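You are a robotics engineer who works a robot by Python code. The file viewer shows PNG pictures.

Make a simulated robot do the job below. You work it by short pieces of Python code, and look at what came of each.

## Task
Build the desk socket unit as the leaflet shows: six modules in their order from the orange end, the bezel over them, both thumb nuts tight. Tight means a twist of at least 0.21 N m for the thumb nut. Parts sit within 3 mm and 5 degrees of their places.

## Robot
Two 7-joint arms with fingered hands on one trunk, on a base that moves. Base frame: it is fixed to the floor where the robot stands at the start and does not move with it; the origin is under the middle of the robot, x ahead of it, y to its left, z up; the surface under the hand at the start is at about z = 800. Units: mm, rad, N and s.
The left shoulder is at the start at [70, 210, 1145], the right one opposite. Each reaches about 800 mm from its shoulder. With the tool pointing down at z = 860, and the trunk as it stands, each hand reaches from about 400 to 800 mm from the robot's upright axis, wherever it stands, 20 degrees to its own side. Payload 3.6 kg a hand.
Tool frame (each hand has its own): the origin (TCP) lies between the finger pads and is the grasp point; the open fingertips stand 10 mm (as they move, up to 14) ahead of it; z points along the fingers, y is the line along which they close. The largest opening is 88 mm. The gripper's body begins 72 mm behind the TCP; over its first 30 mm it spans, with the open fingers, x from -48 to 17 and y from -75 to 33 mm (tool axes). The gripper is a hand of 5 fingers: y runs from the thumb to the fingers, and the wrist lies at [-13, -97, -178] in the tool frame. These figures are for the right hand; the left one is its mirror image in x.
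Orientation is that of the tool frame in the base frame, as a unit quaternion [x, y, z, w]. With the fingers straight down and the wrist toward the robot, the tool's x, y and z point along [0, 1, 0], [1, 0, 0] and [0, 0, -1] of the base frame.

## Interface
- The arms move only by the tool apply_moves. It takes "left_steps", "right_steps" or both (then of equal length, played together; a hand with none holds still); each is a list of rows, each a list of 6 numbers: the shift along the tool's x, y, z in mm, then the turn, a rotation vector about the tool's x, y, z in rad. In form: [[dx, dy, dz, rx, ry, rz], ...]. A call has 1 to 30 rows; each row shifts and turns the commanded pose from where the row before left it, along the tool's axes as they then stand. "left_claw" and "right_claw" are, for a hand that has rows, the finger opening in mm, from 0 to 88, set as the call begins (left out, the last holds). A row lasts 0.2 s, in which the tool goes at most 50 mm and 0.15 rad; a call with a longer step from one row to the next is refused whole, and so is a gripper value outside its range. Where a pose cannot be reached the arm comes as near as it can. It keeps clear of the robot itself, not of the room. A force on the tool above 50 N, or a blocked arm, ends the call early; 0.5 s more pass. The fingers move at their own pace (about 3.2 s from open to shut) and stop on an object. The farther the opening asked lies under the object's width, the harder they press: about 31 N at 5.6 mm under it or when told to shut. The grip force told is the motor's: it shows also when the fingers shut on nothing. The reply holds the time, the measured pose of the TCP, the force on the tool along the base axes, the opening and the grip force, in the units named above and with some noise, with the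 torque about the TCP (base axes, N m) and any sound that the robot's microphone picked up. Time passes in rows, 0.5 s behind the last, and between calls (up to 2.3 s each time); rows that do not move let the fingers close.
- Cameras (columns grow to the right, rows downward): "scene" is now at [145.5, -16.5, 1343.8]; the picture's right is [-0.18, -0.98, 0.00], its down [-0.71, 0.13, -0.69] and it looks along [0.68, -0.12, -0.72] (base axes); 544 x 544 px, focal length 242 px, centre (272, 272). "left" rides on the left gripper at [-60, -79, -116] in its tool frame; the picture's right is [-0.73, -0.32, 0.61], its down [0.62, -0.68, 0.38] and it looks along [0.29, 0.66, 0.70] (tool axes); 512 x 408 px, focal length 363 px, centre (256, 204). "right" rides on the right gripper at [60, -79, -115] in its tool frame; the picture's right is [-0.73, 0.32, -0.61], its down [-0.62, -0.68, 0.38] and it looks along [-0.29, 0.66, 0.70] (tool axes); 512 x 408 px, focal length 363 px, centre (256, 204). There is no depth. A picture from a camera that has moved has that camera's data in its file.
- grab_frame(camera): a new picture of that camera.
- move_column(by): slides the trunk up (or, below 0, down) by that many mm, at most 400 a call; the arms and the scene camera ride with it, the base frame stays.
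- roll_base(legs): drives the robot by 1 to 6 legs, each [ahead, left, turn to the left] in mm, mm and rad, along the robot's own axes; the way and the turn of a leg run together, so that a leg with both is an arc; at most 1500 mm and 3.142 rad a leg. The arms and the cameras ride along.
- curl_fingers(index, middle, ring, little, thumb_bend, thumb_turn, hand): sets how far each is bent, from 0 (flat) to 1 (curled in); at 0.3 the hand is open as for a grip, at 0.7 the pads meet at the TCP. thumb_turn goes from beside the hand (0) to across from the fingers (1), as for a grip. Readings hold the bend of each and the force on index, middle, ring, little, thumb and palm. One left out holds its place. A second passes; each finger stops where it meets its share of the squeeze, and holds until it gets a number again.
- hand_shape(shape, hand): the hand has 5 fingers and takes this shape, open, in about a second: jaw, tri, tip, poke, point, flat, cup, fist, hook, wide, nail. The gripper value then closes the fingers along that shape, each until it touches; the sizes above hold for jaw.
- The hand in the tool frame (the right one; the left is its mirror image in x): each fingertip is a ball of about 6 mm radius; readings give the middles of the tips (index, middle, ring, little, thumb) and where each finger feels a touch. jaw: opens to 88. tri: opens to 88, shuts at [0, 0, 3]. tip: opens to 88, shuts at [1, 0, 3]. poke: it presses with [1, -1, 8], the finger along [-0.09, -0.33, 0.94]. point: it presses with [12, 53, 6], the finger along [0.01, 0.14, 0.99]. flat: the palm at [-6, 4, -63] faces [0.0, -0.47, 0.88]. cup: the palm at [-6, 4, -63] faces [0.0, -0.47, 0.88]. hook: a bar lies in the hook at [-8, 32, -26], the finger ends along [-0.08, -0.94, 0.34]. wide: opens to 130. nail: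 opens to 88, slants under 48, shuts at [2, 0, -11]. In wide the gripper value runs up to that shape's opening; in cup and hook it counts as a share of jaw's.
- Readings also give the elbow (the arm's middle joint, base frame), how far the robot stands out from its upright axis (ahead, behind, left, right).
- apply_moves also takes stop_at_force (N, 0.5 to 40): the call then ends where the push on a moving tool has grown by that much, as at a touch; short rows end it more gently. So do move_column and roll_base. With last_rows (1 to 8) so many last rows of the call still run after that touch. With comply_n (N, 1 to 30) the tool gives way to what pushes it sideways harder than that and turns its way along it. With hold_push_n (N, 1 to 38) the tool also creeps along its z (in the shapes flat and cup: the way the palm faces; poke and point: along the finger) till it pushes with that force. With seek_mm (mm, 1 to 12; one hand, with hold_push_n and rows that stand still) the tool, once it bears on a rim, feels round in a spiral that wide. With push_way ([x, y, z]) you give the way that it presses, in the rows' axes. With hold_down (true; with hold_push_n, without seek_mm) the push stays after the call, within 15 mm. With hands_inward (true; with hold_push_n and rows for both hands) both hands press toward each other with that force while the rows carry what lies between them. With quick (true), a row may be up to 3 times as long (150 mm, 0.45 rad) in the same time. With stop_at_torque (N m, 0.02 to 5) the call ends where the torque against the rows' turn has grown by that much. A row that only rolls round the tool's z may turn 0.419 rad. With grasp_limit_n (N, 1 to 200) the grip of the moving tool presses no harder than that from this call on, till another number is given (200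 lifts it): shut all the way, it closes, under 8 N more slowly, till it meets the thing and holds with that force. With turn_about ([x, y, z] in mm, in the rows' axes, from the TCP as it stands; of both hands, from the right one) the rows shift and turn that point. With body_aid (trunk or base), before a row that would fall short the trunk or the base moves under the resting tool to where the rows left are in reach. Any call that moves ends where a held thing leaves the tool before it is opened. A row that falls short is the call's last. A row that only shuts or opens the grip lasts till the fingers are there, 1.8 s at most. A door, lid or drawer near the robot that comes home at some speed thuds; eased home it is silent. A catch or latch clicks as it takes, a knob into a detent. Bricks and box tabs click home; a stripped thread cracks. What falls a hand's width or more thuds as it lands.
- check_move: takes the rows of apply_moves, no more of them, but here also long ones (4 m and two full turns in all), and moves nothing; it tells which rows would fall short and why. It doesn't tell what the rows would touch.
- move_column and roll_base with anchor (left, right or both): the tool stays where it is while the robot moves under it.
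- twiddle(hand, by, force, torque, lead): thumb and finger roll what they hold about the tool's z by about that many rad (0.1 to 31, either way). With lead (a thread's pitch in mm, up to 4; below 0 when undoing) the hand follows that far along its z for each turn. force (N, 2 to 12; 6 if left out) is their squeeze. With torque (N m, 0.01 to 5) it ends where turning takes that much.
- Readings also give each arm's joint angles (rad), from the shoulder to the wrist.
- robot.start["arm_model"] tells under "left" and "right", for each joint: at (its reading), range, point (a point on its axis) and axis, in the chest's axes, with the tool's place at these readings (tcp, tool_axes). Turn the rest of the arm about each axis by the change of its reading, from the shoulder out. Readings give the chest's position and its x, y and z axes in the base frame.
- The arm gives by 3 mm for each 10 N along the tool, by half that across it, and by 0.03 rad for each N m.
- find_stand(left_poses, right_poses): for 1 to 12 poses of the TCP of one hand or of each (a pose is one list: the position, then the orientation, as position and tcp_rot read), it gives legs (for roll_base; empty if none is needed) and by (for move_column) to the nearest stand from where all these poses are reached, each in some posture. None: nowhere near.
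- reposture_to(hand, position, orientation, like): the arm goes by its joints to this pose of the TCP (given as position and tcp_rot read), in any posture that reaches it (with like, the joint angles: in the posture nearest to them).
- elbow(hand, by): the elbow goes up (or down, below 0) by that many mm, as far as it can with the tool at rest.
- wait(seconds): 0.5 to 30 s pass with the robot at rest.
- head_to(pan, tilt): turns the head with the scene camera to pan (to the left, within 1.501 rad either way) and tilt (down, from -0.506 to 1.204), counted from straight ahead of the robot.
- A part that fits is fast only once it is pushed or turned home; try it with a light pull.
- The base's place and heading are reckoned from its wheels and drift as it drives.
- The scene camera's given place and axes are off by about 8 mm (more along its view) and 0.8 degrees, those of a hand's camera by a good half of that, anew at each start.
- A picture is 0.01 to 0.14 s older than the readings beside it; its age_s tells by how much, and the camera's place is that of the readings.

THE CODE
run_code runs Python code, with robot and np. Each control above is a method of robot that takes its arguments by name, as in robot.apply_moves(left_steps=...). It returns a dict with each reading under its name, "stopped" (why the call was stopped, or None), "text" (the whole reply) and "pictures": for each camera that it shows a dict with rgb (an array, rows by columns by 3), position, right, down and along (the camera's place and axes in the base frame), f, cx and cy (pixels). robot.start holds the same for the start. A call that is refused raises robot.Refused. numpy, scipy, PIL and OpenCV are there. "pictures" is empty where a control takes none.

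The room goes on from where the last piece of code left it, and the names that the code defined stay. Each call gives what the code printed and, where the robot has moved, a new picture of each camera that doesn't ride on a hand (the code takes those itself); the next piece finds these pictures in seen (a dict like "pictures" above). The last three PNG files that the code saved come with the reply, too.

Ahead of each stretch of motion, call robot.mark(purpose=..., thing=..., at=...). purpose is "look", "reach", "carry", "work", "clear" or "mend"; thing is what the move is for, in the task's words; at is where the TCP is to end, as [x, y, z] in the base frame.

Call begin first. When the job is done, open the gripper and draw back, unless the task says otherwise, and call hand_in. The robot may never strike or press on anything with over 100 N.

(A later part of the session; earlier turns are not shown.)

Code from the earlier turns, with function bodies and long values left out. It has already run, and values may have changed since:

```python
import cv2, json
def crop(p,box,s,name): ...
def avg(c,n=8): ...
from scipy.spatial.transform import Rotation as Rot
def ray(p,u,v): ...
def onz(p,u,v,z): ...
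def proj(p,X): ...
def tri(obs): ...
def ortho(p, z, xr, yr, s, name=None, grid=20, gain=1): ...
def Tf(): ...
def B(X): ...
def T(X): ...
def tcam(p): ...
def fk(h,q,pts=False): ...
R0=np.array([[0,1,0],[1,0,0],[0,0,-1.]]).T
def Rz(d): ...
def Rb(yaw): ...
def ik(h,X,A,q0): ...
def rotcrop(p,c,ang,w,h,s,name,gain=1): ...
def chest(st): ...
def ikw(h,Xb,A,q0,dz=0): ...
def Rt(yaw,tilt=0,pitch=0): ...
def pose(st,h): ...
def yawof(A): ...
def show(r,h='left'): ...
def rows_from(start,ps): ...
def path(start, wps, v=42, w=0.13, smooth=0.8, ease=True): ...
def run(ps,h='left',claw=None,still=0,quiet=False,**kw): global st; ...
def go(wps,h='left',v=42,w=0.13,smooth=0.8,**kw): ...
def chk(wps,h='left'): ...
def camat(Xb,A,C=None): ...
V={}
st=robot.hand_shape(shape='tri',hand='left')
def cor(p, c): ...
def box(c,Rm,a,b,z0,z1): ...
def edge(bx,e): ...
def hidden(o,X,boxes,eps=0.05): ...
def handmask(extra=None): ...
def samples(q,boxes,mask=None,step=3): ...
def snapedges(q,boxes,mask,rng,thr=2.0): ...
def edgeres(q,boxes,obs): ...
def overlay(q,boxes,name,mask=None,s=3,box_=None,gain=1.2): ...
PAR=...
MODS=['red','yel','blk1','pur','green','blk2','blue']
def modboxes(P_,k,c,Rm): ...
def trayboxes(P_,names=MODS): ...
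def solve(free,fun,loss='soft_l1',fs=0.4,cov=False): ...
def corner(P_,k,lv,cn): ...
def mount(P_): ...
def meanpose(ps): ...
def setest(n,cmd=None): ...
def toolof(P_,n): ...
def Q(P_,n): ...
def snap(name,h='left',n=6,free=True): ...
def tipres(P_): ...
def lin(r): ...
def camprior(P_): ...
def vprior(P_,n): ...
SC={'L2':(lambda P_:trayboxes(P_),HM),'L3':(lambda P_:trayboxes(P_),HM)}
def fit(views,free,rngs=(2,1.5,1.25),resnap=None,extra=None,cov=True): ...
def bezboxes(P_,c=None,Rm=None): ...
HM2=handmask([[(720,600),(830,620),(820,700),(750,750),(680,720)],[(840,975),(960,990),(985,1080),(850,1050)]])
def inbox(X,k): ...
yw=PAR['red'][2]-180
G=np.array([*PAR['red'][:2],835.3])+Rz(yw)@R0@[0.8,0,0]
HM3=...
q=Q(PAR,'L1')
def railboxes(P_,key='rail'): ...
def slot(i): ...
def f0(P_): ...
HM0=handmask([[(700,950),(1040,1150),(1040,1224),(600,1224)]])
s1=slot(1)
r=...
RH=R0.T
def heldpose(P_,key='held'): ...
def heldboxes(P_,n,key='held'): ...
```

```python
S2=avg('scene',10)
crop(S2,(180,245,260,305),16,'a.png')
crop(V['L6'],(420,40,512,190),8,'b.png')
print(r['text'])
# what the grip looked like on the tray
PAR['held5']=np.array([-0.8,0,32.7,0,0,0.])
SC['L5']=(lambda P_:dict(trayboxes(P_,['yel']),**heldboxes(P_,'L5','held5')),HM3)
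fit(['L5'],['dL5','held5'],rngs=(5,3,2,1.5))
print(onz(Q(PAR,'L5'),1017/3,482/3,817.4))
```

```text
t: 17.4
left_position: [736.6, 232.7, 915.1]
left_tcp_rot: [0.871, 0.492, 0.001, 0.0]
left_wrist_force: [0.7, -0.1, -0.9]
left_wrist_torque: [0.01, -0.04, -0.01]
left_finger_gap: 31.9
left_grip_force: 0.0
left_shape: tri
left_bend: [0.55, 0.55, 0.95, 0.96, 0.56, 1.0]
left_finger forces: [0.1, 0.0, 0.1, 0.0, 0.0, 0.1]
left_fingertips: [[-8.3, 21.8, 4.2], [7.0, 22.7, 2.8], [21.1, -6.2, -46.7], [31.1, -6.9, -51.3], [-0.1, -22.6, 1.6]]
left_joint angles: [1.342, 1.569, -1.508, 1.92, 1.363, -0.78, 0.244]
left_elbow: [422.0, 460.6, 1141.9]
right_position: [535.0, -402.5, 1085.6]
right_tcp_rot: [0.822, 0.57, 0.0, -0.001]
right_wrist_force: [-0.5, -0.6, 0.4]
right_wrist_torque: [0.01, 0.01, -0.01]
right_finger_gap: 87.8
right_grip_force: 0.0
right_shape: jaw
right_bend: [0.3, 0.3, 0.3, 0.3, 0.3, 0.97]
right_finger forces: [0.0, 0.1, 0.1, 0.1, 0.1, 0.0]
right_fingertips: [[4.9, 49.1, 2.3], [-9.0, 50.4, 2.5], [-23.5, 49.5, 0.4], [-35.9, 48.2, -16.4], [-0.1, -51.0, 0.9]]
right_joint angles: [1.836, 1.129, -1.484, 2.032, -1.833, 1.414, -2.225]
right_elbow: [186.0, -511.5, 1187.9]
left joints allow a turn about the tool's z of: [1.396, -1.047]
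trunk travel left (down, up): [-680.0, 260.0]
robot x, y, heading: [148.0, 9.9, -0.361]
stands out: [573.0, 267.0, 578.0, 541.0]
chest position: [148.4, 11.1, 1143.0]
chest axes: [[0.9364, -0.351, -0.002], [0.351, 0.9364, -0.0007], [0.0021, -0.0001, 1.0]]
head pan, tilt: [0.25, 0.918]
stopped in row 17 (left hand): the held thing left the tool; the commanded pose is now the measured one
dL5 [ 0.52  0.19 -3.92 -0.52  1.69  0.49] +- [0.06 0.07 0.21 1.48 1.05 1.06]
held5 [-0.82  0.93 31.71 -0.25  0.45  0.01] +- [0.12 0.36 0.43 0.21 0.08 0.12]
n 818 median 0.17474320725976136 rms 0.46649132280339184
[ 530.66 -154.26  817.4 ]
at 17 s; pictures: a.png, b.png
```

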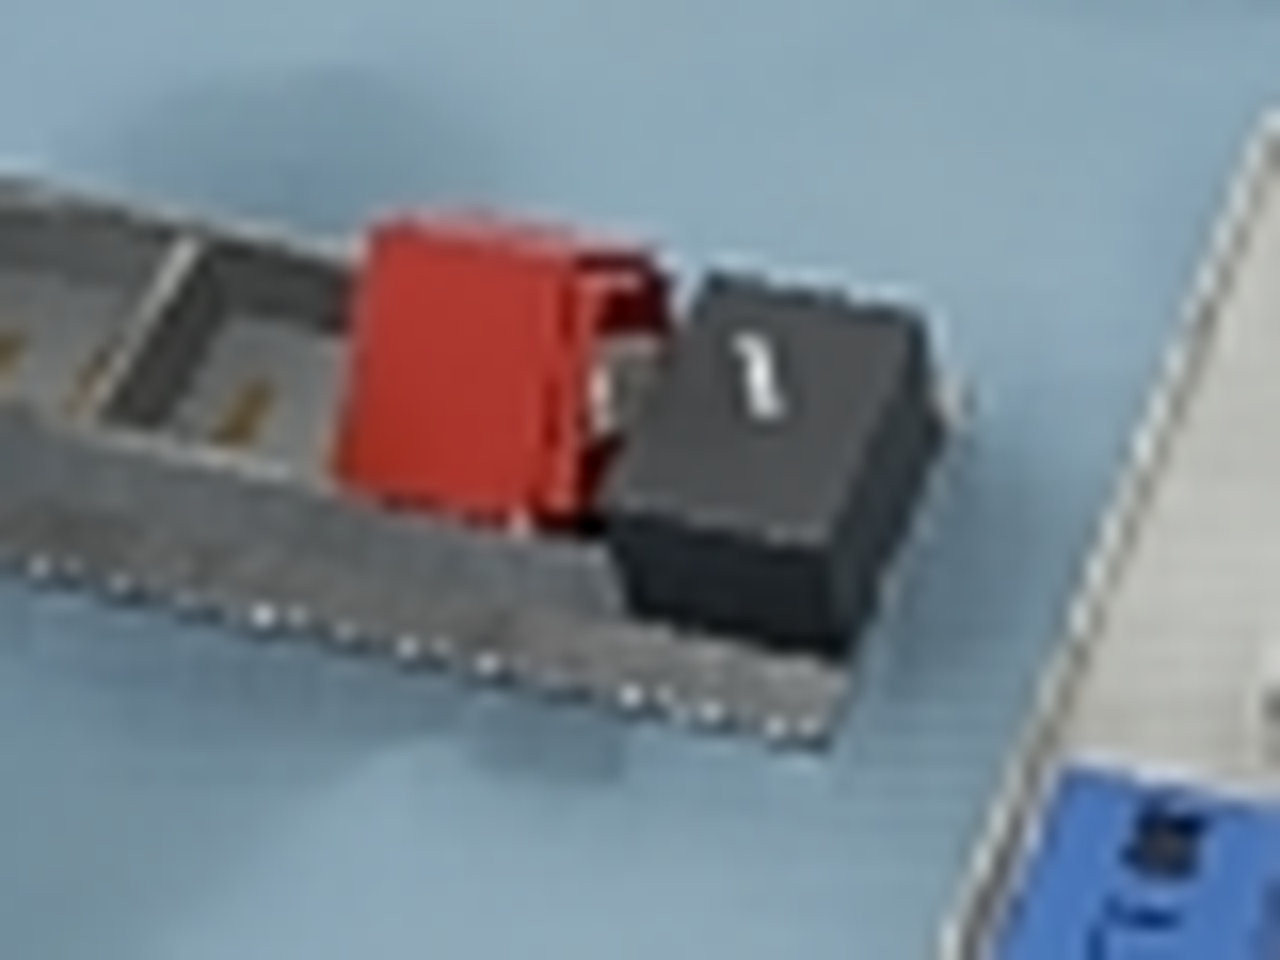

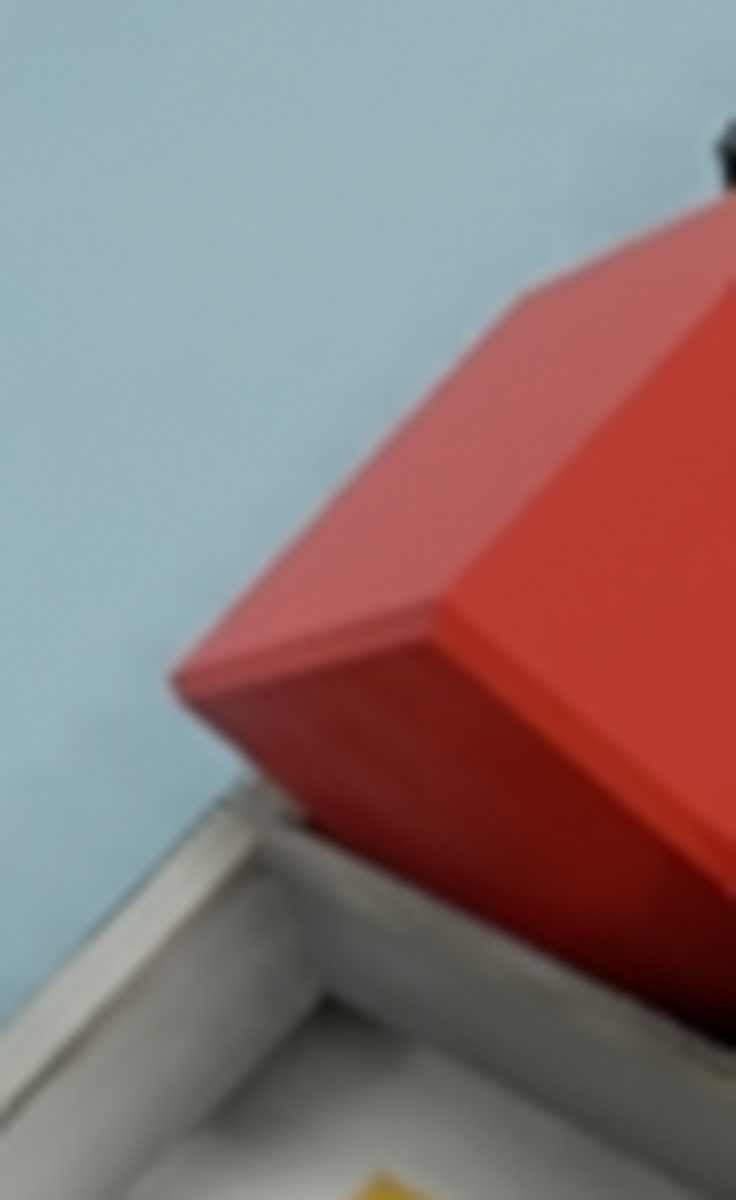

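```python
def railboxes(P_,key='rail'):
    pit,pw,pl,dep,bh,ow,bw,b0,b1,fw=P_['rdim']; c=P_[key][:3]; Rm=Rz(P_[key][3]); o={}
    for i in range(6): o['pk%d'%i]=dict(box(c+Rm@[0,(2.5-i)*pit,0],Rm,pw,pl,-dep,0),thin=True,edges=[1,3,5,7])
    for s,n in ((1,'F'),(-1,'N')): o['wall'+n]=dict(box(c+Rm@[s*(pw+ow)/4,0,0],Rm,(ow-pw)/2,2*b0,-dep,0),edges=[7] if s>0 else [5])
    for s,n in ((1,'L'),(-1,'R')): o['blk'+n]=box(c+Rm@[0,s*(b0+b1)/2,0],Rm,bw,b1-b0,-dep,bh)
    return o
def freepose(v): return Rot.from_rotvec(np.radians(v[3:])).as_matrix()
def lying(P_,key,Rbase):
    Rm=freepose(P_[key])@Rbase; return P_[key][:3]-Rm@[0,0,17.15],Rm
def side(phi):  # module z along -Lf, module x tilted phi above +F
    x=np.array([np.cos(np.radians(phi)),0,np.sin(np.radians(phi))]); z=np.array([0,-1.,0]); return np.array([x,np.cross(z,x),z]).T
# scene camera correction from known points
PAR['scam']=np.zeros(6)
HM6=handmask([[(720,600),(845,640),(845,730),(760,790),(680,775)],[(740,935),(840,930),(940,935),(985,1080),(850,1050)]])
HM6b=handmask([[(720,600),(845,640),(845,730),(760,790),(680,775)],[(740,935),(840,930),(940,935),(985,1080),(850,1050)],[(1310,375),(1536,150),(1536,520)]])
SC['L6']=(lambda P_:railboxes(P_),HM6b)
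PAR['rail'][0]-=1.2
fit(['L6'],['rail'],rngs=(3,2,1.5))
U=lambda u,v:np.array([180+u/16,245+v/16]); U3=lambda u,v:np.array([60+u/3,100+v/3])
def railpt(v): return PAR['rail'][:3]+Rz(PAR['rail'][3])@np.array(v,float)
sp=[(railpt((26.2,-148.8,14)),U(708,272)),(railpt((26.2,-188.7,14)),U(922,308)),(railpt((-26.2,-188.7,14)),U(838,545)),(railpt((-26.2,-148.8,14)),U(603,505)),(railpt((-26.2,-188.7,-20)),U(845,660)),(railpt((-26.2,-148.8,-20)),U(630,617)),(railpt((22,-49.4,0)),U(190,240)),(railpt((-22,-49.4,0)),U(85,420)),
 ((530.1,-155.8,817),U3(1016,731)),((614.2,-21.4,817),U3(845,603)),((687,182,821),U3(636,492)),((685,-154.5,821),U3(1002,566)),(railpt((-26.2,188.7,14)),U3(142,459)),(railpt((26.2,148.8,14)),U3(209,430))]
solve(['scam'],lambda P_:np.concatenate([proj(cor(S2,P_['scam']),a)-b for a,b in sp]+[lin(np.r_[P_['scam'][:3]/20,P_['scam'][3:]/30])]),cov=True)
q=Q(PAR,'L6'); qs=cor(S2,PAR['scam']); U8=lambda u,v:np.array([420+u/8,40+v/8])
print('apex bottom',tri([(q,*U8(440,600)),(qs,*U(372,225))]))
for phi in (40,-50):
    PAR['redf']=np.array([620,340,836,0,0,0.]); RB=side(phi)
    def cn(P_,d,z):
        c,Rm=lying(P_,'redf',RB); s=np.sign(RB.T@d); return c+Rm@[s[0]*20.95,s[1]*22.4,z]
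    def f0(P_):
        return np.r_[proj(q,cn(P_,[0,0,1],1.5))-U8(440,600),proj(q,cn(P_,[1,0,0],1.5))-U8(170,680),proj(q,cn(P_,[1,0,0],34.3))-U8(525,292),proj(qs,cn(P_,[0,0,1],1))-U(372,225),proj(qs,cn(P_,[0,0,1],34.3))-U(565,258),proj(qs,cn(P_,[-1,0,0],1))-U(333,488),proj(qs,cn(P_,[-1,0,0],34.3))-U(530,520)]
    solve(['redf'],f0,cov=True)
    def fb(P_):
        o=modboxes(P_,'red',*lying(P_,'redf',RB)); o['red']['lo'][2]=1.5; return dict(railboxes(P_),**o)
    SC['L6']=(fb,HM6); fit(['L6'],['redf'],extra=f0)
    c,Rm=lying(PAR,'redf',RB); print(Rm,[cn(PAR,d,17) for d in ([0,0,1],[1,0,0],[0,0,-1],[-1,0,0])])
    overlay(qs,fb(PAR),'a.png' if phi>0 else 'b.png',None,14,(180,245,260,305))
overlay(q,fb(PAR),'c.png',HM6,5,(290,30,512,330))
```

```text
rail [621.   458.86 825.04  -0.29] +- [0.15 0.07 0.43 0.04]
n 670 median 0.17474320725976136 rms 0.7521639919288212
scam [ -1.    -1.24 -27.29  10.38   2.    -6.63] +- [ 7.48 11.71  2.85 18.   10.28  4.46]
n 124 median 0.055220140441831086 rms 0.21285576094056158
apex bottom (array([622.33, 355.98, 866.13]), [array([0.76, 0.77]), array([ 0.07, -0.17])])
redf [622.95 338.79 835.53  -2.25  -3.99  -2.25] +- [1.82 1.7  2.58 2.6  3.15 2.87]
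n 14 median 0.46278358485088233 rms 1.0380890975040111
redf [621.57 339.39 837.92  -2.89  -2.87  -1.34] +- [0.87 0.63 1.41 0.23 0.15 0.25]
n 771 median 0.17639566379599594 rms 0.7310123863329643
[[ 0.73 -0.68 -0.02]
 [ 0.02  0.05 -1.  ]
 [ 0.68  0.73  0.05]] [array([621.71, 341.06, 868.55]), array([652.16, 338.68, 835.77]), array([621.44, 338.01, 807.28]), array([590.99, 340.39, 840.06])]
redf [621.21 339.19 835.7   -1.74  -4.15  -1.03] +- [1.73 1.62 2.34 2.43 3.12 2.62]
n 14 median 0.3458367347613205 rms 0.8706366702601982
redf [619.72 340.16 838.29  -1.79  -3.53  -0.61] +- [0.99 0.74 1.6  0.28 0.17 0.26]
n 770 median 0.18783321746553266 rms 0.7272951027516409
[[ 0.69  0.73 -0.01]
 [-0.03  0.01 -1.  ]
 [-0.72  0.69  0.03]] [array([621.54, 341.24, 868.88]), array([650.39, 339.96, 838.53]), array([617.91, 339.38, 807.68]), array([589.05, 340.66, 838.04])]
at 17 s; pictures: a.png, b.png, c.png
```

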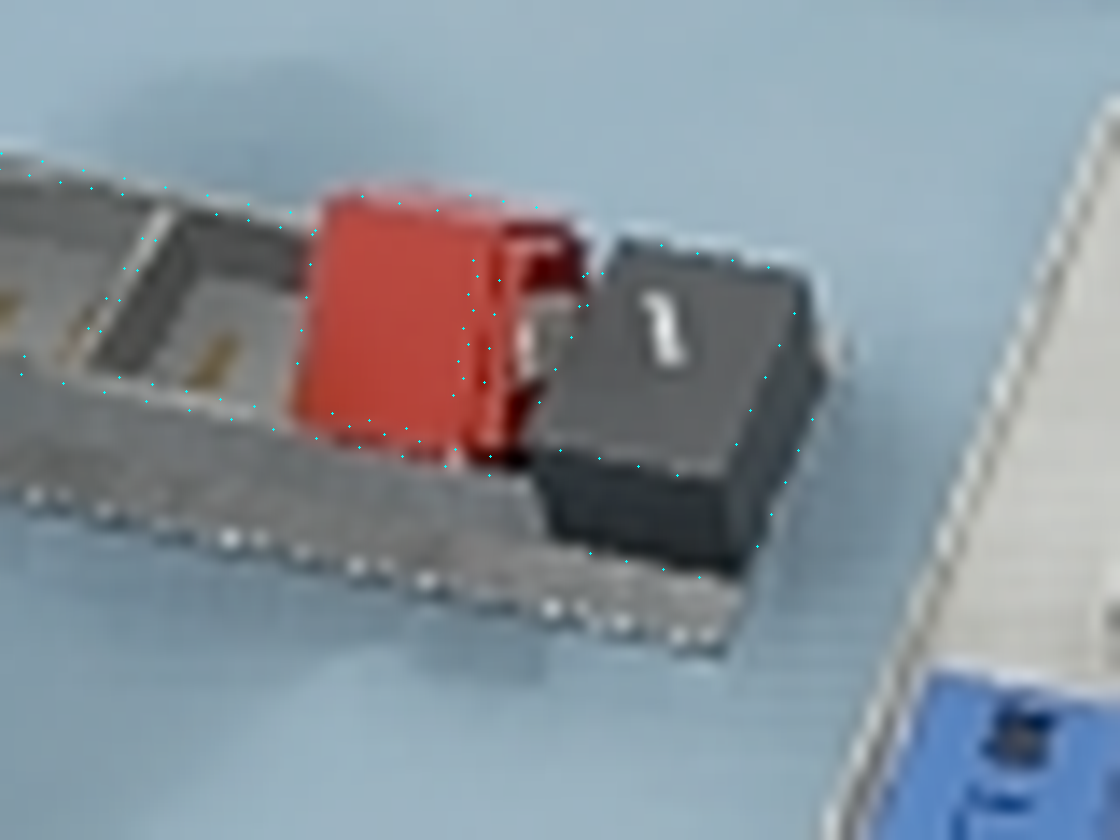

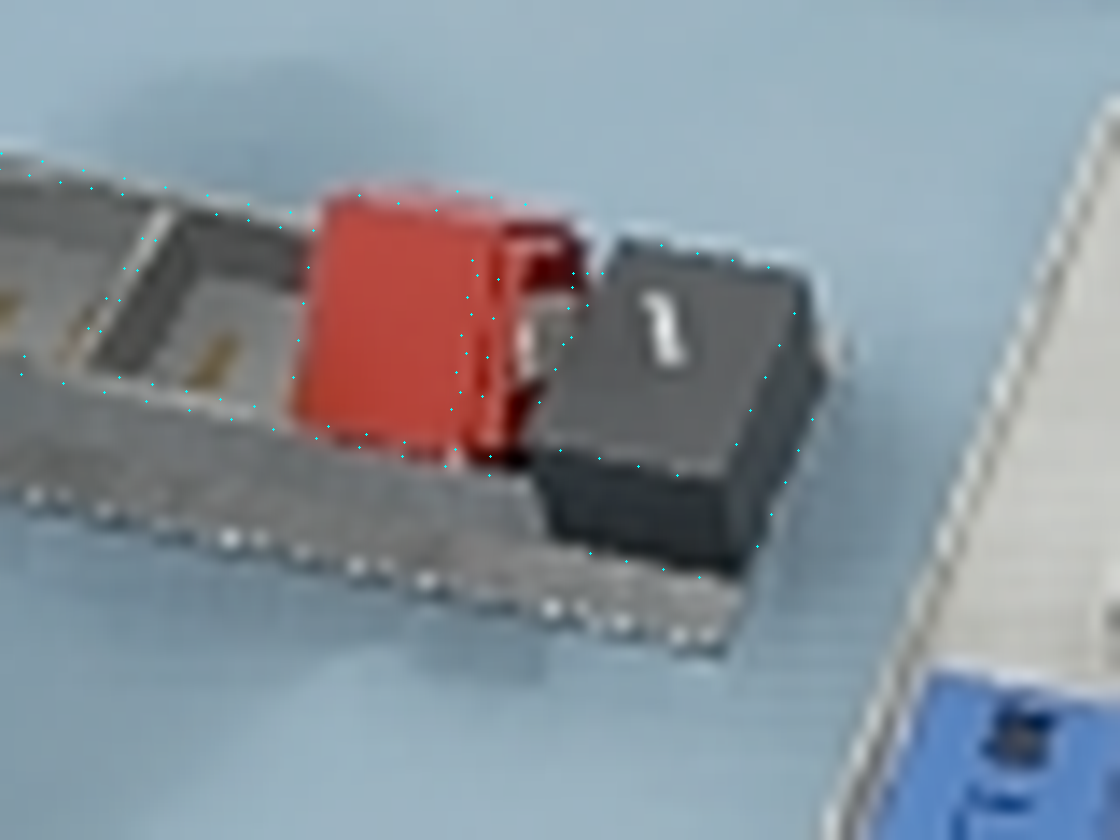

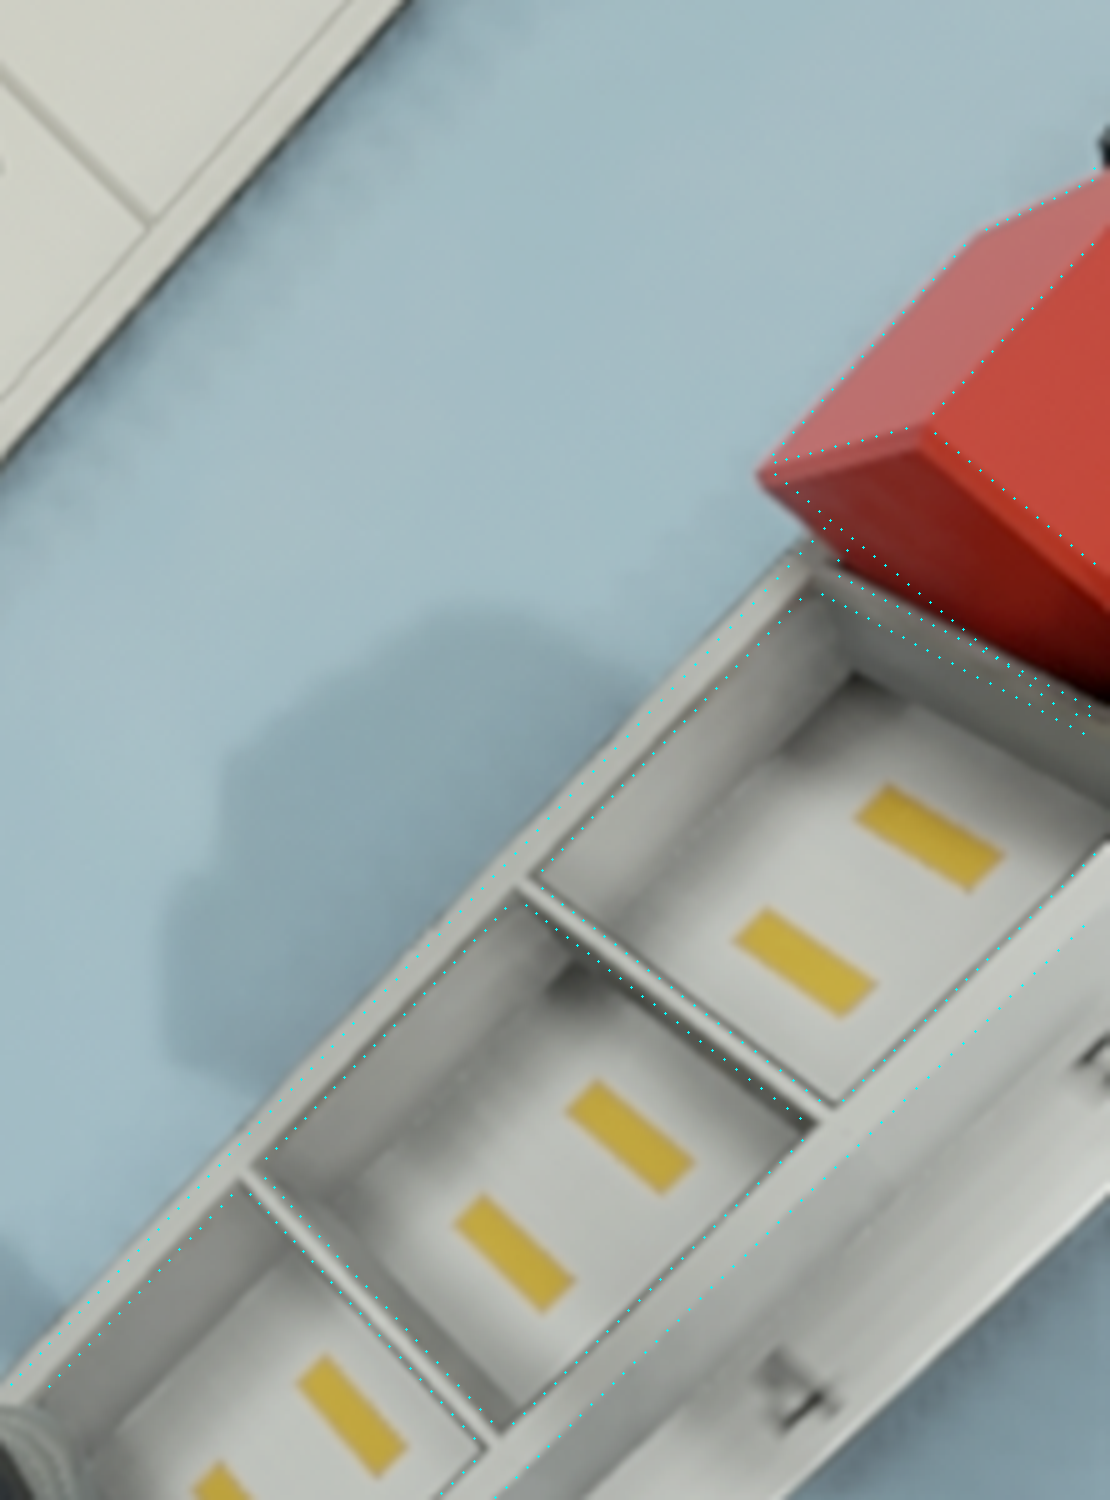

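```python
def pads(n):
    im=V[n]['rgb'].astype(float); ye=(im[...,0]+im[...,1])/2-im[...,2]
    m=((ye>0.38*im[...,0])&(im[...,1]>0.66*im[...,0])&(im[...,1]<0.97*im[...,0])&(im[...,0]>60)).astype(np.uint8)
    k,lab,stt,ce=cv2.connectedComponentsWithStats(m); return [(ce[i]+.5,stt[i,4]) for i in range(1,k) if stt[i,4]>80]
q=Q(PAR,'L6')
pd=[(u,a) for u,a in pads('L6') if u[1]>150]
for u,a in pd: print(u,a,onz(q,*u,805))
PAR['pad']=np.array([10.])
def padres(P_,n,lst):
    q=Q(P_,n); return np.concatenate([proj(q,P_['rail'][:3]+Rz(P_['rail'][3])@[0,(3.5-i)*P_['rdim'][0]+s*P_['pad'][0],-P_['rdim'][3]])-u for i,s,u in lst])
pl6=[(i,s,u) for (i,s),(u,a) in zip([(5,-1),(5,1),(4,-1),(4,1),(3,-1),(3,1),(2,-1),(2,1)],pd)]
solve(['rail','pad'],lambda P_:padres(P_,'L6',pl6),cov=True)
SC['L6']=(lambda P_:railboxes(P_),HM6b)
fit(['L6','L0'],['rail','rail0','rdim','pad','dL6'],rngs=(2,1.5,1.25),extra=lambda P_:np.r_[lin(padres(P_,'L6',pl6)*5),lin(np.array([P_['rdim'][0]-49.4,P_['rdim'][9]-82]))*10])
overlay(Q(PAR,'L6'),railboxes(PAR),'c.png',HM6,5,(290,30,512,408))
def Rlean(yaw,lean): return Rt(yaw,-lean)   # lean>0: the hand's body leans to the tool's +x side
print(T(Rlean(0,45)[:,2]))
q0=np.array(st['left_joint angles'])
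for nm,X,A in [('pick',(621,337,848),Rlean(-90,0)),('lay+',(530,420,830),Rlean(-90,45)),('lay-',(530,420,830),Rlean(-90,-45)),('lay+0',(530,420,830),Rlean(0,45)),('lay-0',(530,420,830),Rlean(0,-45)),('g2',(530,420,826),Rlean(0,-45)),('p2',(530,420,826),Rlean(0,45)),('g2b',(530,420,826),Rlean(-90,45)),('ins',(621,582,836),Rlean(0,-45))]:
    qq,e=ikw('left',B(X),A,q0); print(nm,qq,round(e,1))
```

```text
[475.85 197.37] 251 [620.05 374.22 805.  ]
[451.03 222.66] 232 [619.97 394.51 805.  ]
[415.96 257.41] 218 [620.28 423.77 805.  ]
[392.91 280.61] 201 [620.33 443.89 805.  ]
[360.3  313.18] 191 [620.52 473.28 805.  ]
[338.68 335.04] 184 [620.52 493.57 805.  ]
[308.49 365.48] 173 [620.57 522.86 805.  ]
[288.14 385.56] 162 [620.81 543.12 805.  ]
rail [620.1  458.55 825.85  -0.25] +- [0.43 0.26 0.99 0.23]
pad [10.08] +- [0.24]
n 16 median 0.07499511218006205 rms 0.09388398712821244
rail [620.28 458.7  827.85  -0.26] +- [0.52 0.47 0.63 0.09]
rail0 [625.36 457.75 823.53  -0.5 ] +- [1.02 0.56 1.41 0.08]
rdim [ 49.4   44.79  47.73  22.13  13.59  52.48  52.34 149.11 189.23  82.  ] +- [0.1  0.12 0.14 0.14 0.3  0.14 0.36 0.57 0.7  0.1 ]
pad [10.08] +- [0.05]
dL6 [-0.   -0.    0.    1.11 -1.27  0.  ] +- [0.45 0.45 0.45 1.18 1.58 1.5 ]
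n 1557 median 0.11704052644958551 rms 0.3615556967295337
[-0.   -0.71 -0.71]
pick [ 1.52  1.08 -1.88  1.52  2.25 -1.02 -1.43] 0.0
lay+ [ 1.72  0.89 -2.57  1.26  2.76 -1.41 -1.49] 42.8
lay- [ 0.7   1.71 -1.43  2.02 -0.09  0.34  0.14] 0.0
lay+0 [ 1.64  1.67 -2.29  1.82  2.86 -0.43 -0.77] 0.0
lay-0 [ 1.82  1.16 -2.57  2.28  0.26 -1.41  1.28] 37.7
g2 [ 1.81  1.15 -2.57  2.27  0.25 -1.41  1.29] 37.2
p2 [ 1.74  1.67 -2.4   1.81  2.86 -0.43 -0.77] 0.0
g2b [ 1.71  0.89 -2.57  1.25  2.76 -1.41 -1.5 ] 42.1
ins [ 1.26  1.38 -1.78  1.83  0.25 -1.07  0.81] 0.0
at 17 s; pictures: c.png
```

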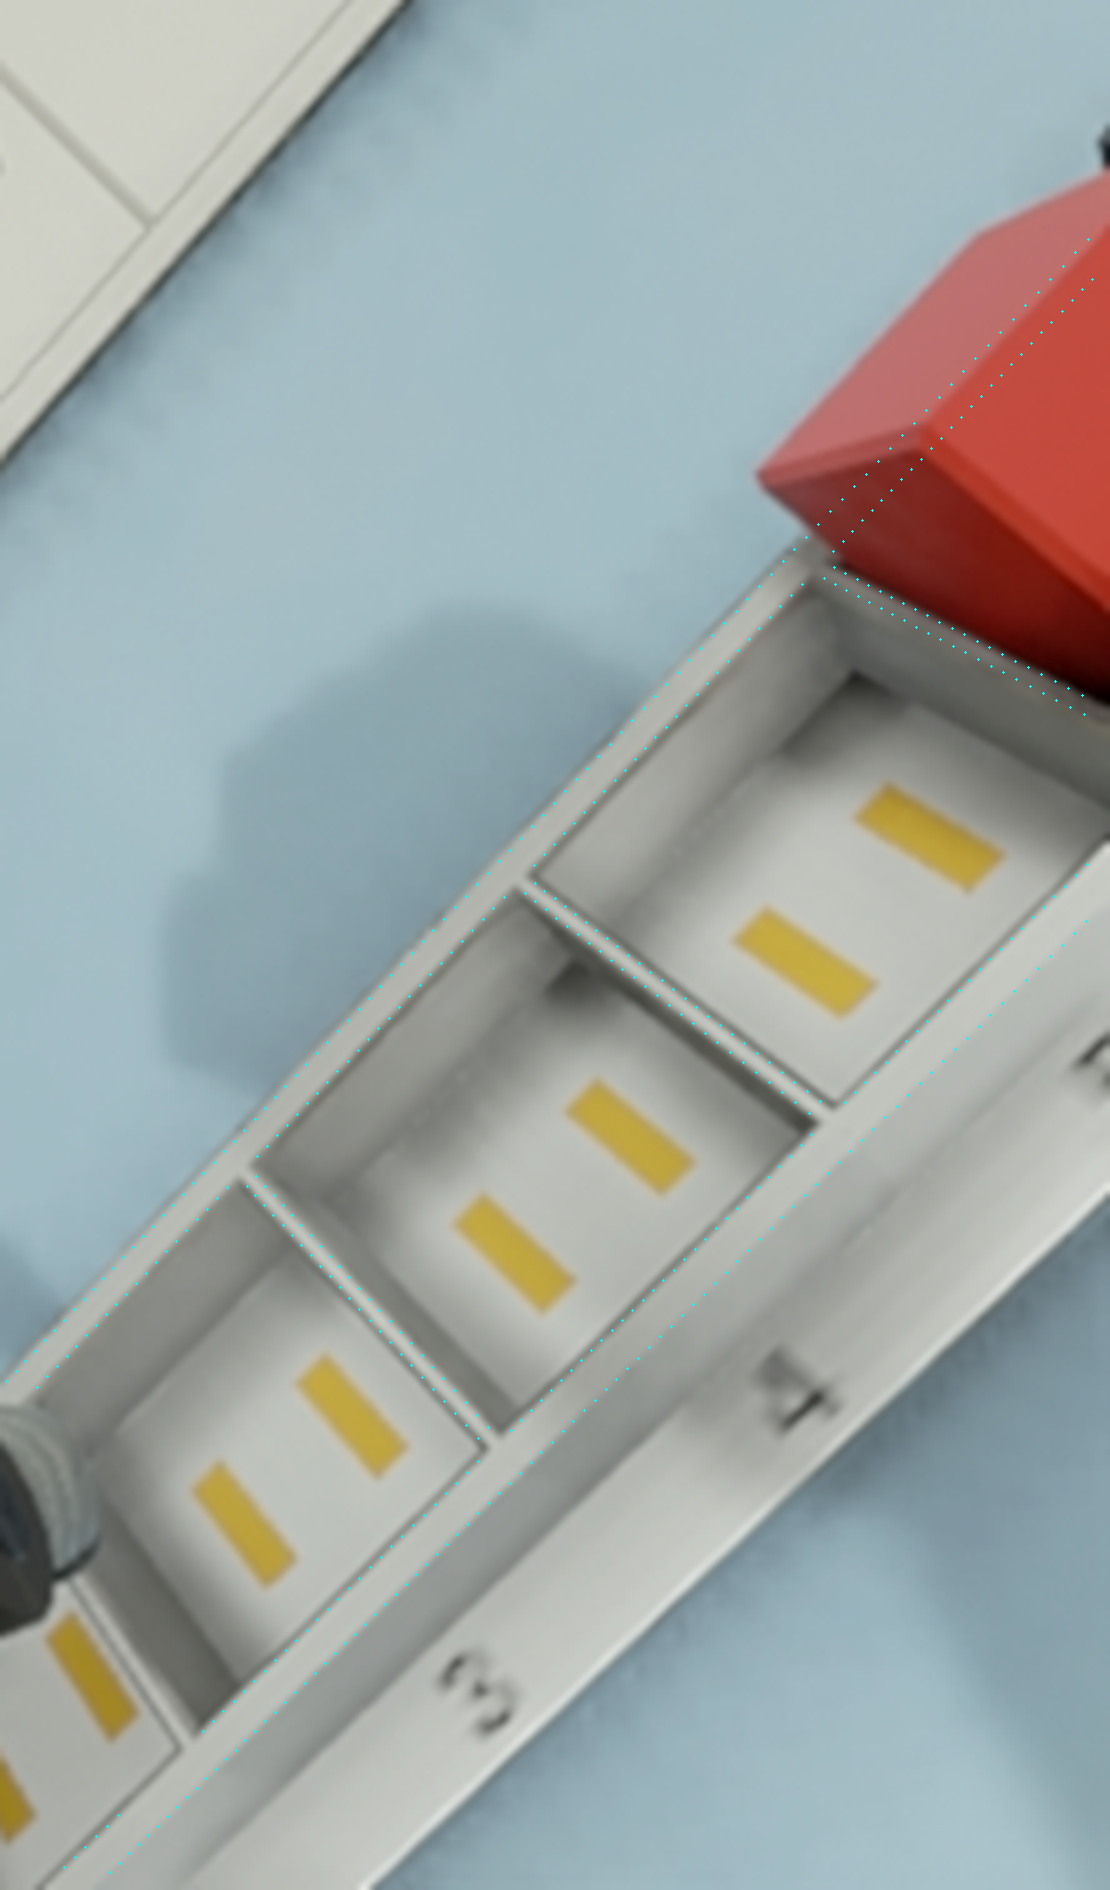

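```python
robot.mark(purpose="mend",thing="red module that slipped onto pocket 6",at=list(B([621,337.5,850])))
r=go([((620,345,900),Rb(-84)),((620.5,337.5,884),Rb(-90))],claw=48)
print(st['left_fingertips'],st['left_joint angles'])
snap('L7')
RB=side(40); PAR['redf']=np.array([621,339.5,837.5,-2,-3,-1.])
def fb(P_):
    o=modboxes(P_,'red',*lying(P_,'redf',RB)); o['red']['lo'][2]=1.5; return dict(railboxes(P_),**o)
overlay(Q(PAR,'L7'),fb(PAR),'a.png',HM2,3)
crop(V['L7'],(220,180,420,380),7,'b.png')
```

```text
t 20.7 stop None | pos [619.71 337.3  883.8 ] ypr [-89.81   0.     0.  ] cmd [620.5 337.5 884. ] | F [0.25 0.2  0.3 ] M [0.04 0.01 0.01] gap 46.8 grip 0.1 [0.0, 0.0, 0.0, 0.0, 0.1, 0.0]
   > left joints allow a turn about the tool's z of: [0.873, -3.316]
[[-7.5, 30.3, 3.8], [6.4, 29.5, 2.2], [21.1, -6.2, -46.7], [29.6, -6.8, -51.3], [0.5, -31.0, 1.4]] [1.286, 1.14, -1.447, 1.585, 2.07, -1.19, -1.278]
at 21 s; pictures: scene, a.png, b.png
```

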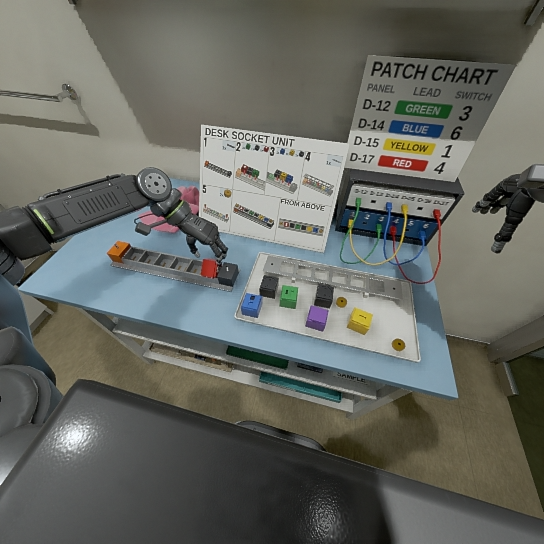

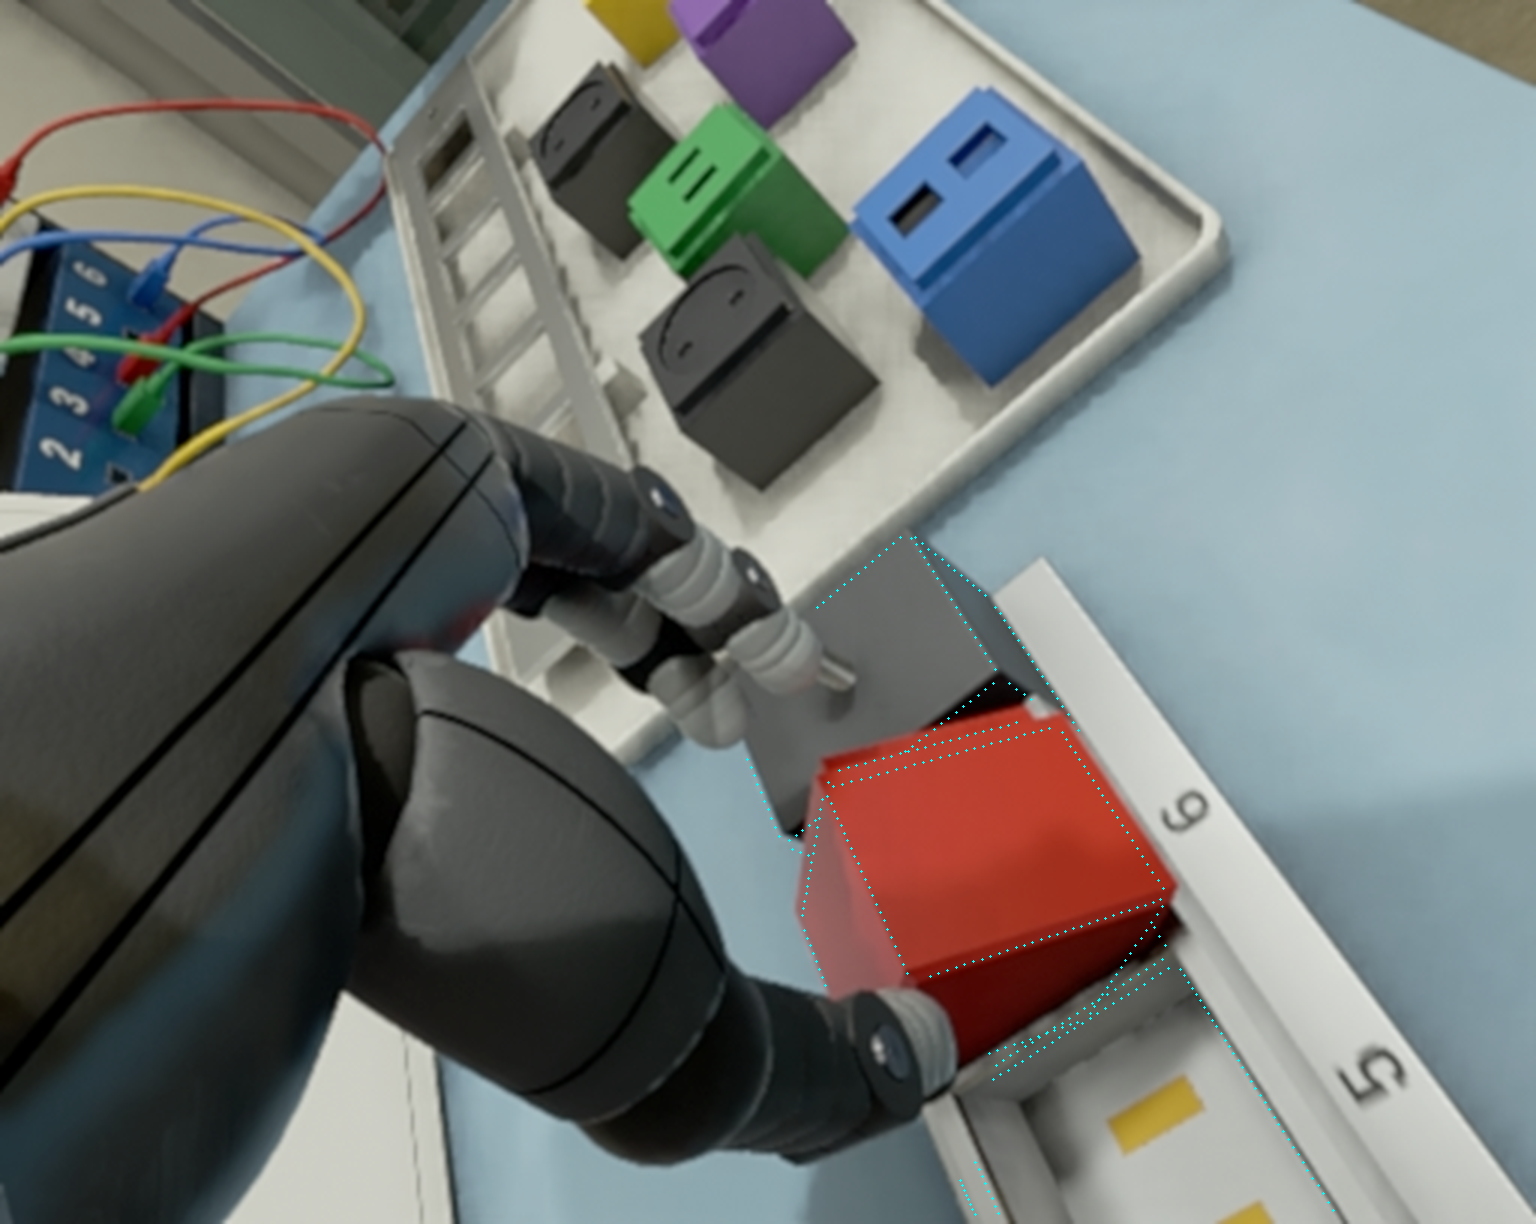

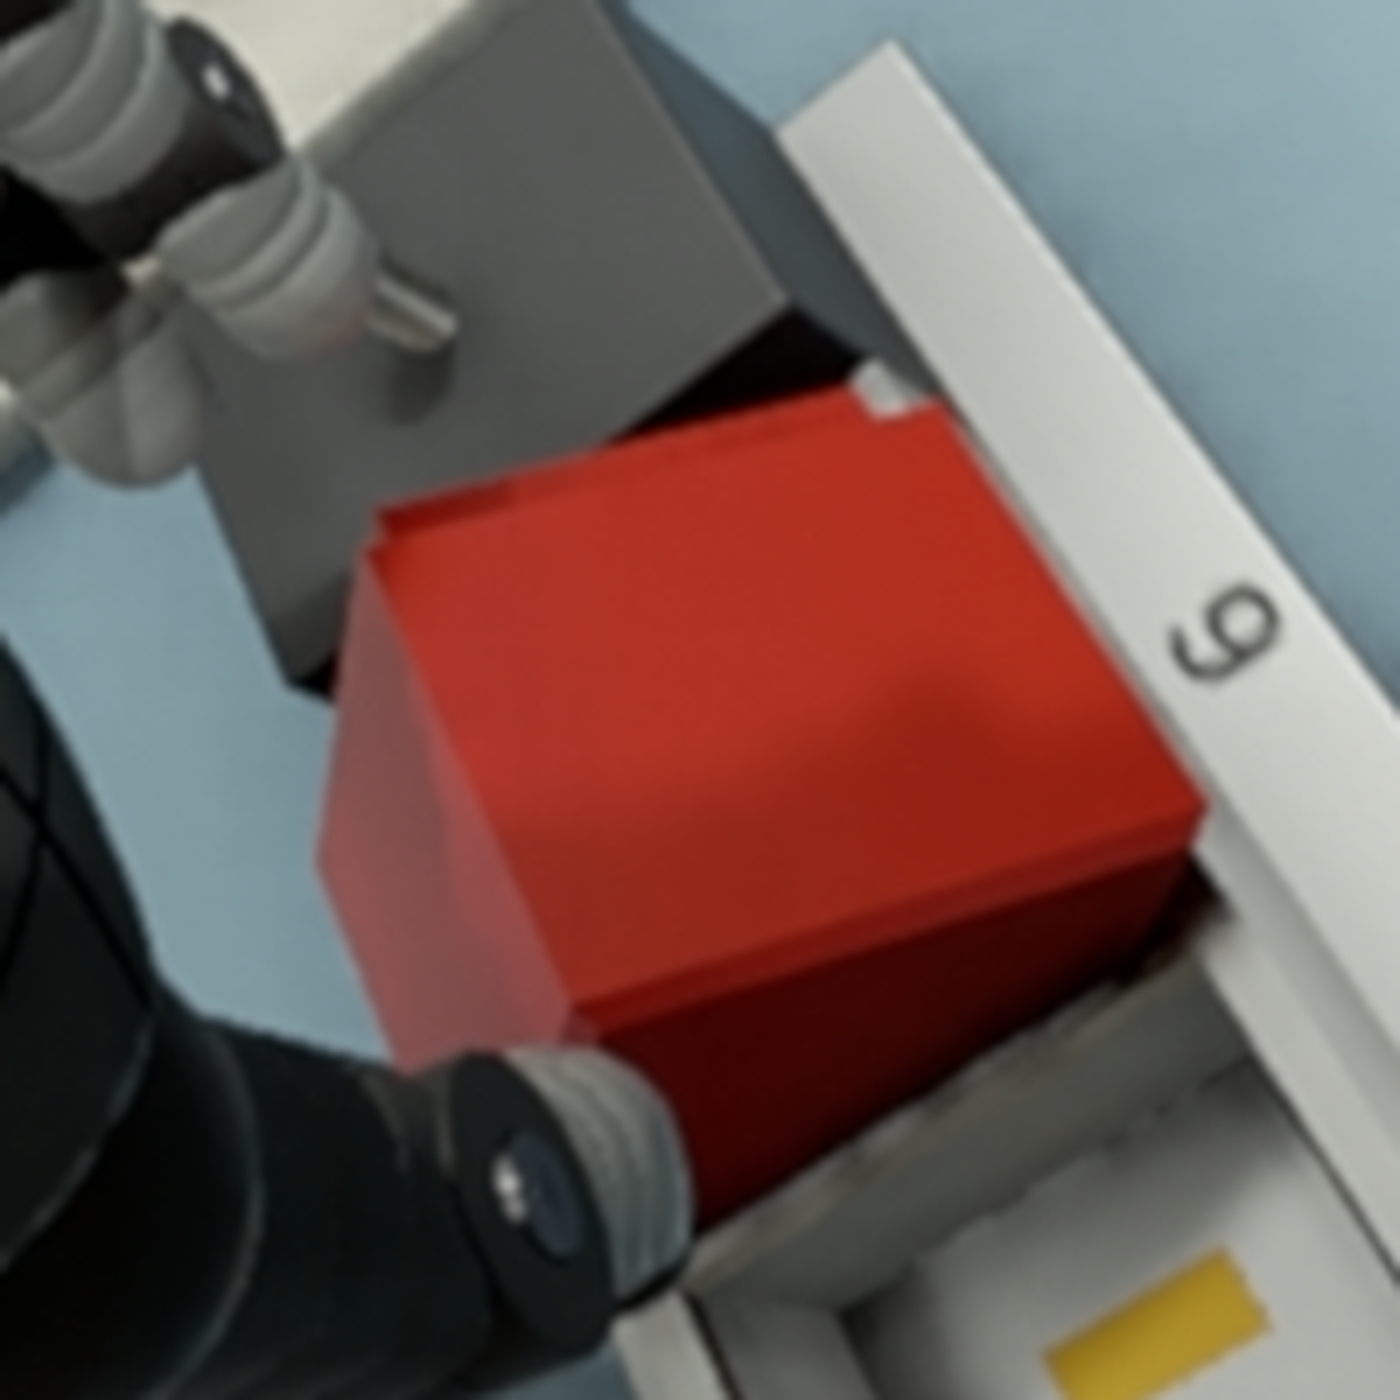

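```python
REST=['yel','blk1','pur','green','blk2','blue']
U7=lambda u,v:np.array([220+u/7,180+v/7])
redmask=[(790,900),(815,750),(1030,695),(1075,710),(1190,885),(1185,940),(960,1075),(830,1000)]
HM7=handmask([[(720,600),(835,630),(830,720),(760,775),(680,745)],[(740,940),(840,950),(950,960),(985,1080),(850,1050)],redmask])
SC['L7']=(lambda P_:dict(railboxes(P_),**trayboxes(P_,['blk1','pur','green','blk2','blue'])),HM7)
fit(['L7'],['dL7'],rngs=(3,2,1.5))
pl7=[(5,-1,u) for u,a in pads('L7') if 360<u[1]<385]; print(pl7)
fit(['L2','L3','L4','L6','L7'],['cam','dims','ztray','dL2','dL3','dL4','dL6','dL7','rail','rdim','pad']+MODS,rngs=(1.5,1.25),extra=lambda P_:np.r_[lin(padres(P_,'L6',pl6)*5),lin(padres(P_,'L7',pl7)*5),lin(np.array([P_['rdim'][9]-82]))*10])
q=Q(PAR,'L6'); q7=Q(PAR,'L7')
for phi in (-45,45):
    PAR['redf']=np.array([620,340,838,0,0,0.]); RB=side(phi)
    def f0(P_):
        return np.r_[proj(q,cn(P_,[0,0,1],2))-U8(443,598),proj(q,cn(P_,[1,0,0],2))-U8(168,676),proj(q,cn(P_,[1,0,0],34.3))-U8(525,292),proj(q7,cn(P_,[0,0,1],2))-U7(572,1005),proj(q7,cn(P_,[0,0,1],34.3))-U7(365,552),proj(q7,cn(P_,[-1,0,0],2))-U7(1210,803),proj(q7,cn(P_,[-1,0,0],34.3))-U7(940,402),proj(q7,cn(P_,[1,0,0],34.3))-U7(315,862)]
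    solve(['redf'],f0,cov=True)
    c,Rm=lying(PAR,'redf',RB); print(Rm,[cn(PAR,d,17) for d in ([0,0,1],[1,0,0],[0,0,-1],[-1,0,0])])
overlay(q7,dict(fb(PAR),**trayboxes(PAR,REST)),'a.png',HM2,3)
```

```text
dL7 [ 0.91  0.79 -0.64  1.4  -0.92  1.73] +- [0.08 0.11 0.15 0.53 0.93 0.32]
n 1113 median 0.2635447330782036 rms 0.6416263785666468
[(5, -1, array([385.03, 371.55]))]
cam [-3.64 -4.2  -1.64 -5.06  2.05  3.88] +- [0.36 0.39 0.68 1.24 1.07 1.13]
dims [41.76 44.64 34.35 35.65 38.64  4.41] +- [0.08 0.08 0.1  0.08 0.09 0.06]
ztray [806.14] +- [0.8]
dL2 [ 0.21  0.28 -0.18 -0.01 -0.27 -0.86] +- [0.31 0.29 0.31 1.05 1.17 0.9 ]
dL3 [-0.13 -0.18  0.11  0.06  0.06 -0.47] +- [0.27 0.27 0.28 1.07 1.13 0.92]
dL4 [-0.05 -0.05  0.32  0.06 -0.32 -0.23] +- [0.39 0.38 0.3  1.23 1.12 1.18]
dL6 [-0.23 -0.18 -0.18 -0.03  0.05  1.38] +- [0.42 0.4  0.4  1.17 1.41 1.31]
dL7 [ 0.2   0.13 -0.07  0.51  0.26  0.25] +- [0.38 0.41 0.3  1.05 1.14 0.93]
rail [618.2  457.84 829.89  -0.02] +- [1.48 0.8  3.35 0.1 ]
rdim [ 49.22  44.5   47.55  22.45  13.71  52.39  51.45 147.53 188.47  82.  ] +- [0.82 0.76 0.8  0.39 0.47 0.89 0.93 2.53 3.27 0.1 ]
pad [10.06] +- [0.17]
red [ 584.4  -123.83   81.98] +- [0.52 0.65 0.13]
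yel [563.55 -63.16 -13.01] +- [0.48 0.57 0.13]
blk1 [613.01  28.5   90.28] +- [0.49 0.5  0.16]
pur [545.44  37.97  -4.43] +- [0.44 0.47 0.15]
green [588.86 115.48  93.96] +- [0.47 0.42 0.15]
blk2 [606.72 172.22  90.2 ] +- [0.49 0.41 0.2 ]
blue [541.93 200.48  90.22] +- [0.46 0.38 0.18]
n 4446 median 0.11685042394064422 rms 0.35495867383253404
redf [617.97 340.15 840.81  -2.21   1.69  -0.58] +- [0.56 0.76 1.33 0.78 0.74 0.68]
n 16 median 0.42293799971344725 rms 1.009718686566835
[[ 0.69  0.73 -0.01]
 [-0.03  0.02 -1.  ]
 [-0.73  0.69  0.04]] [array([619.9 , 341.47, 871.39]), array([648.64, 340.02, 840.93]), array([616.04, 339.13, 810.22]), array([587.3 , 340.59, 840.68])]
redf [617.31 342.05 844.89  -2.33   2.31  -1.83] +- [1.   1.02 2.16 0.72 1.   0.53]
n 16 median 0.5342817846216974 rms 0.855431025326
[[ 0.74 -0.68 -0.03]
 [ 0.01  0.05 -1.  ]
 [ 0.68  0.73  0.04]] [array([617.55, 343.46, 875.53]), array([647.88, 341.15, 842.65]), array([617.08, 340.94, 814.24]), array([586.74, 343.24, 847.12])]
at 21 s; pictures: a.png
```

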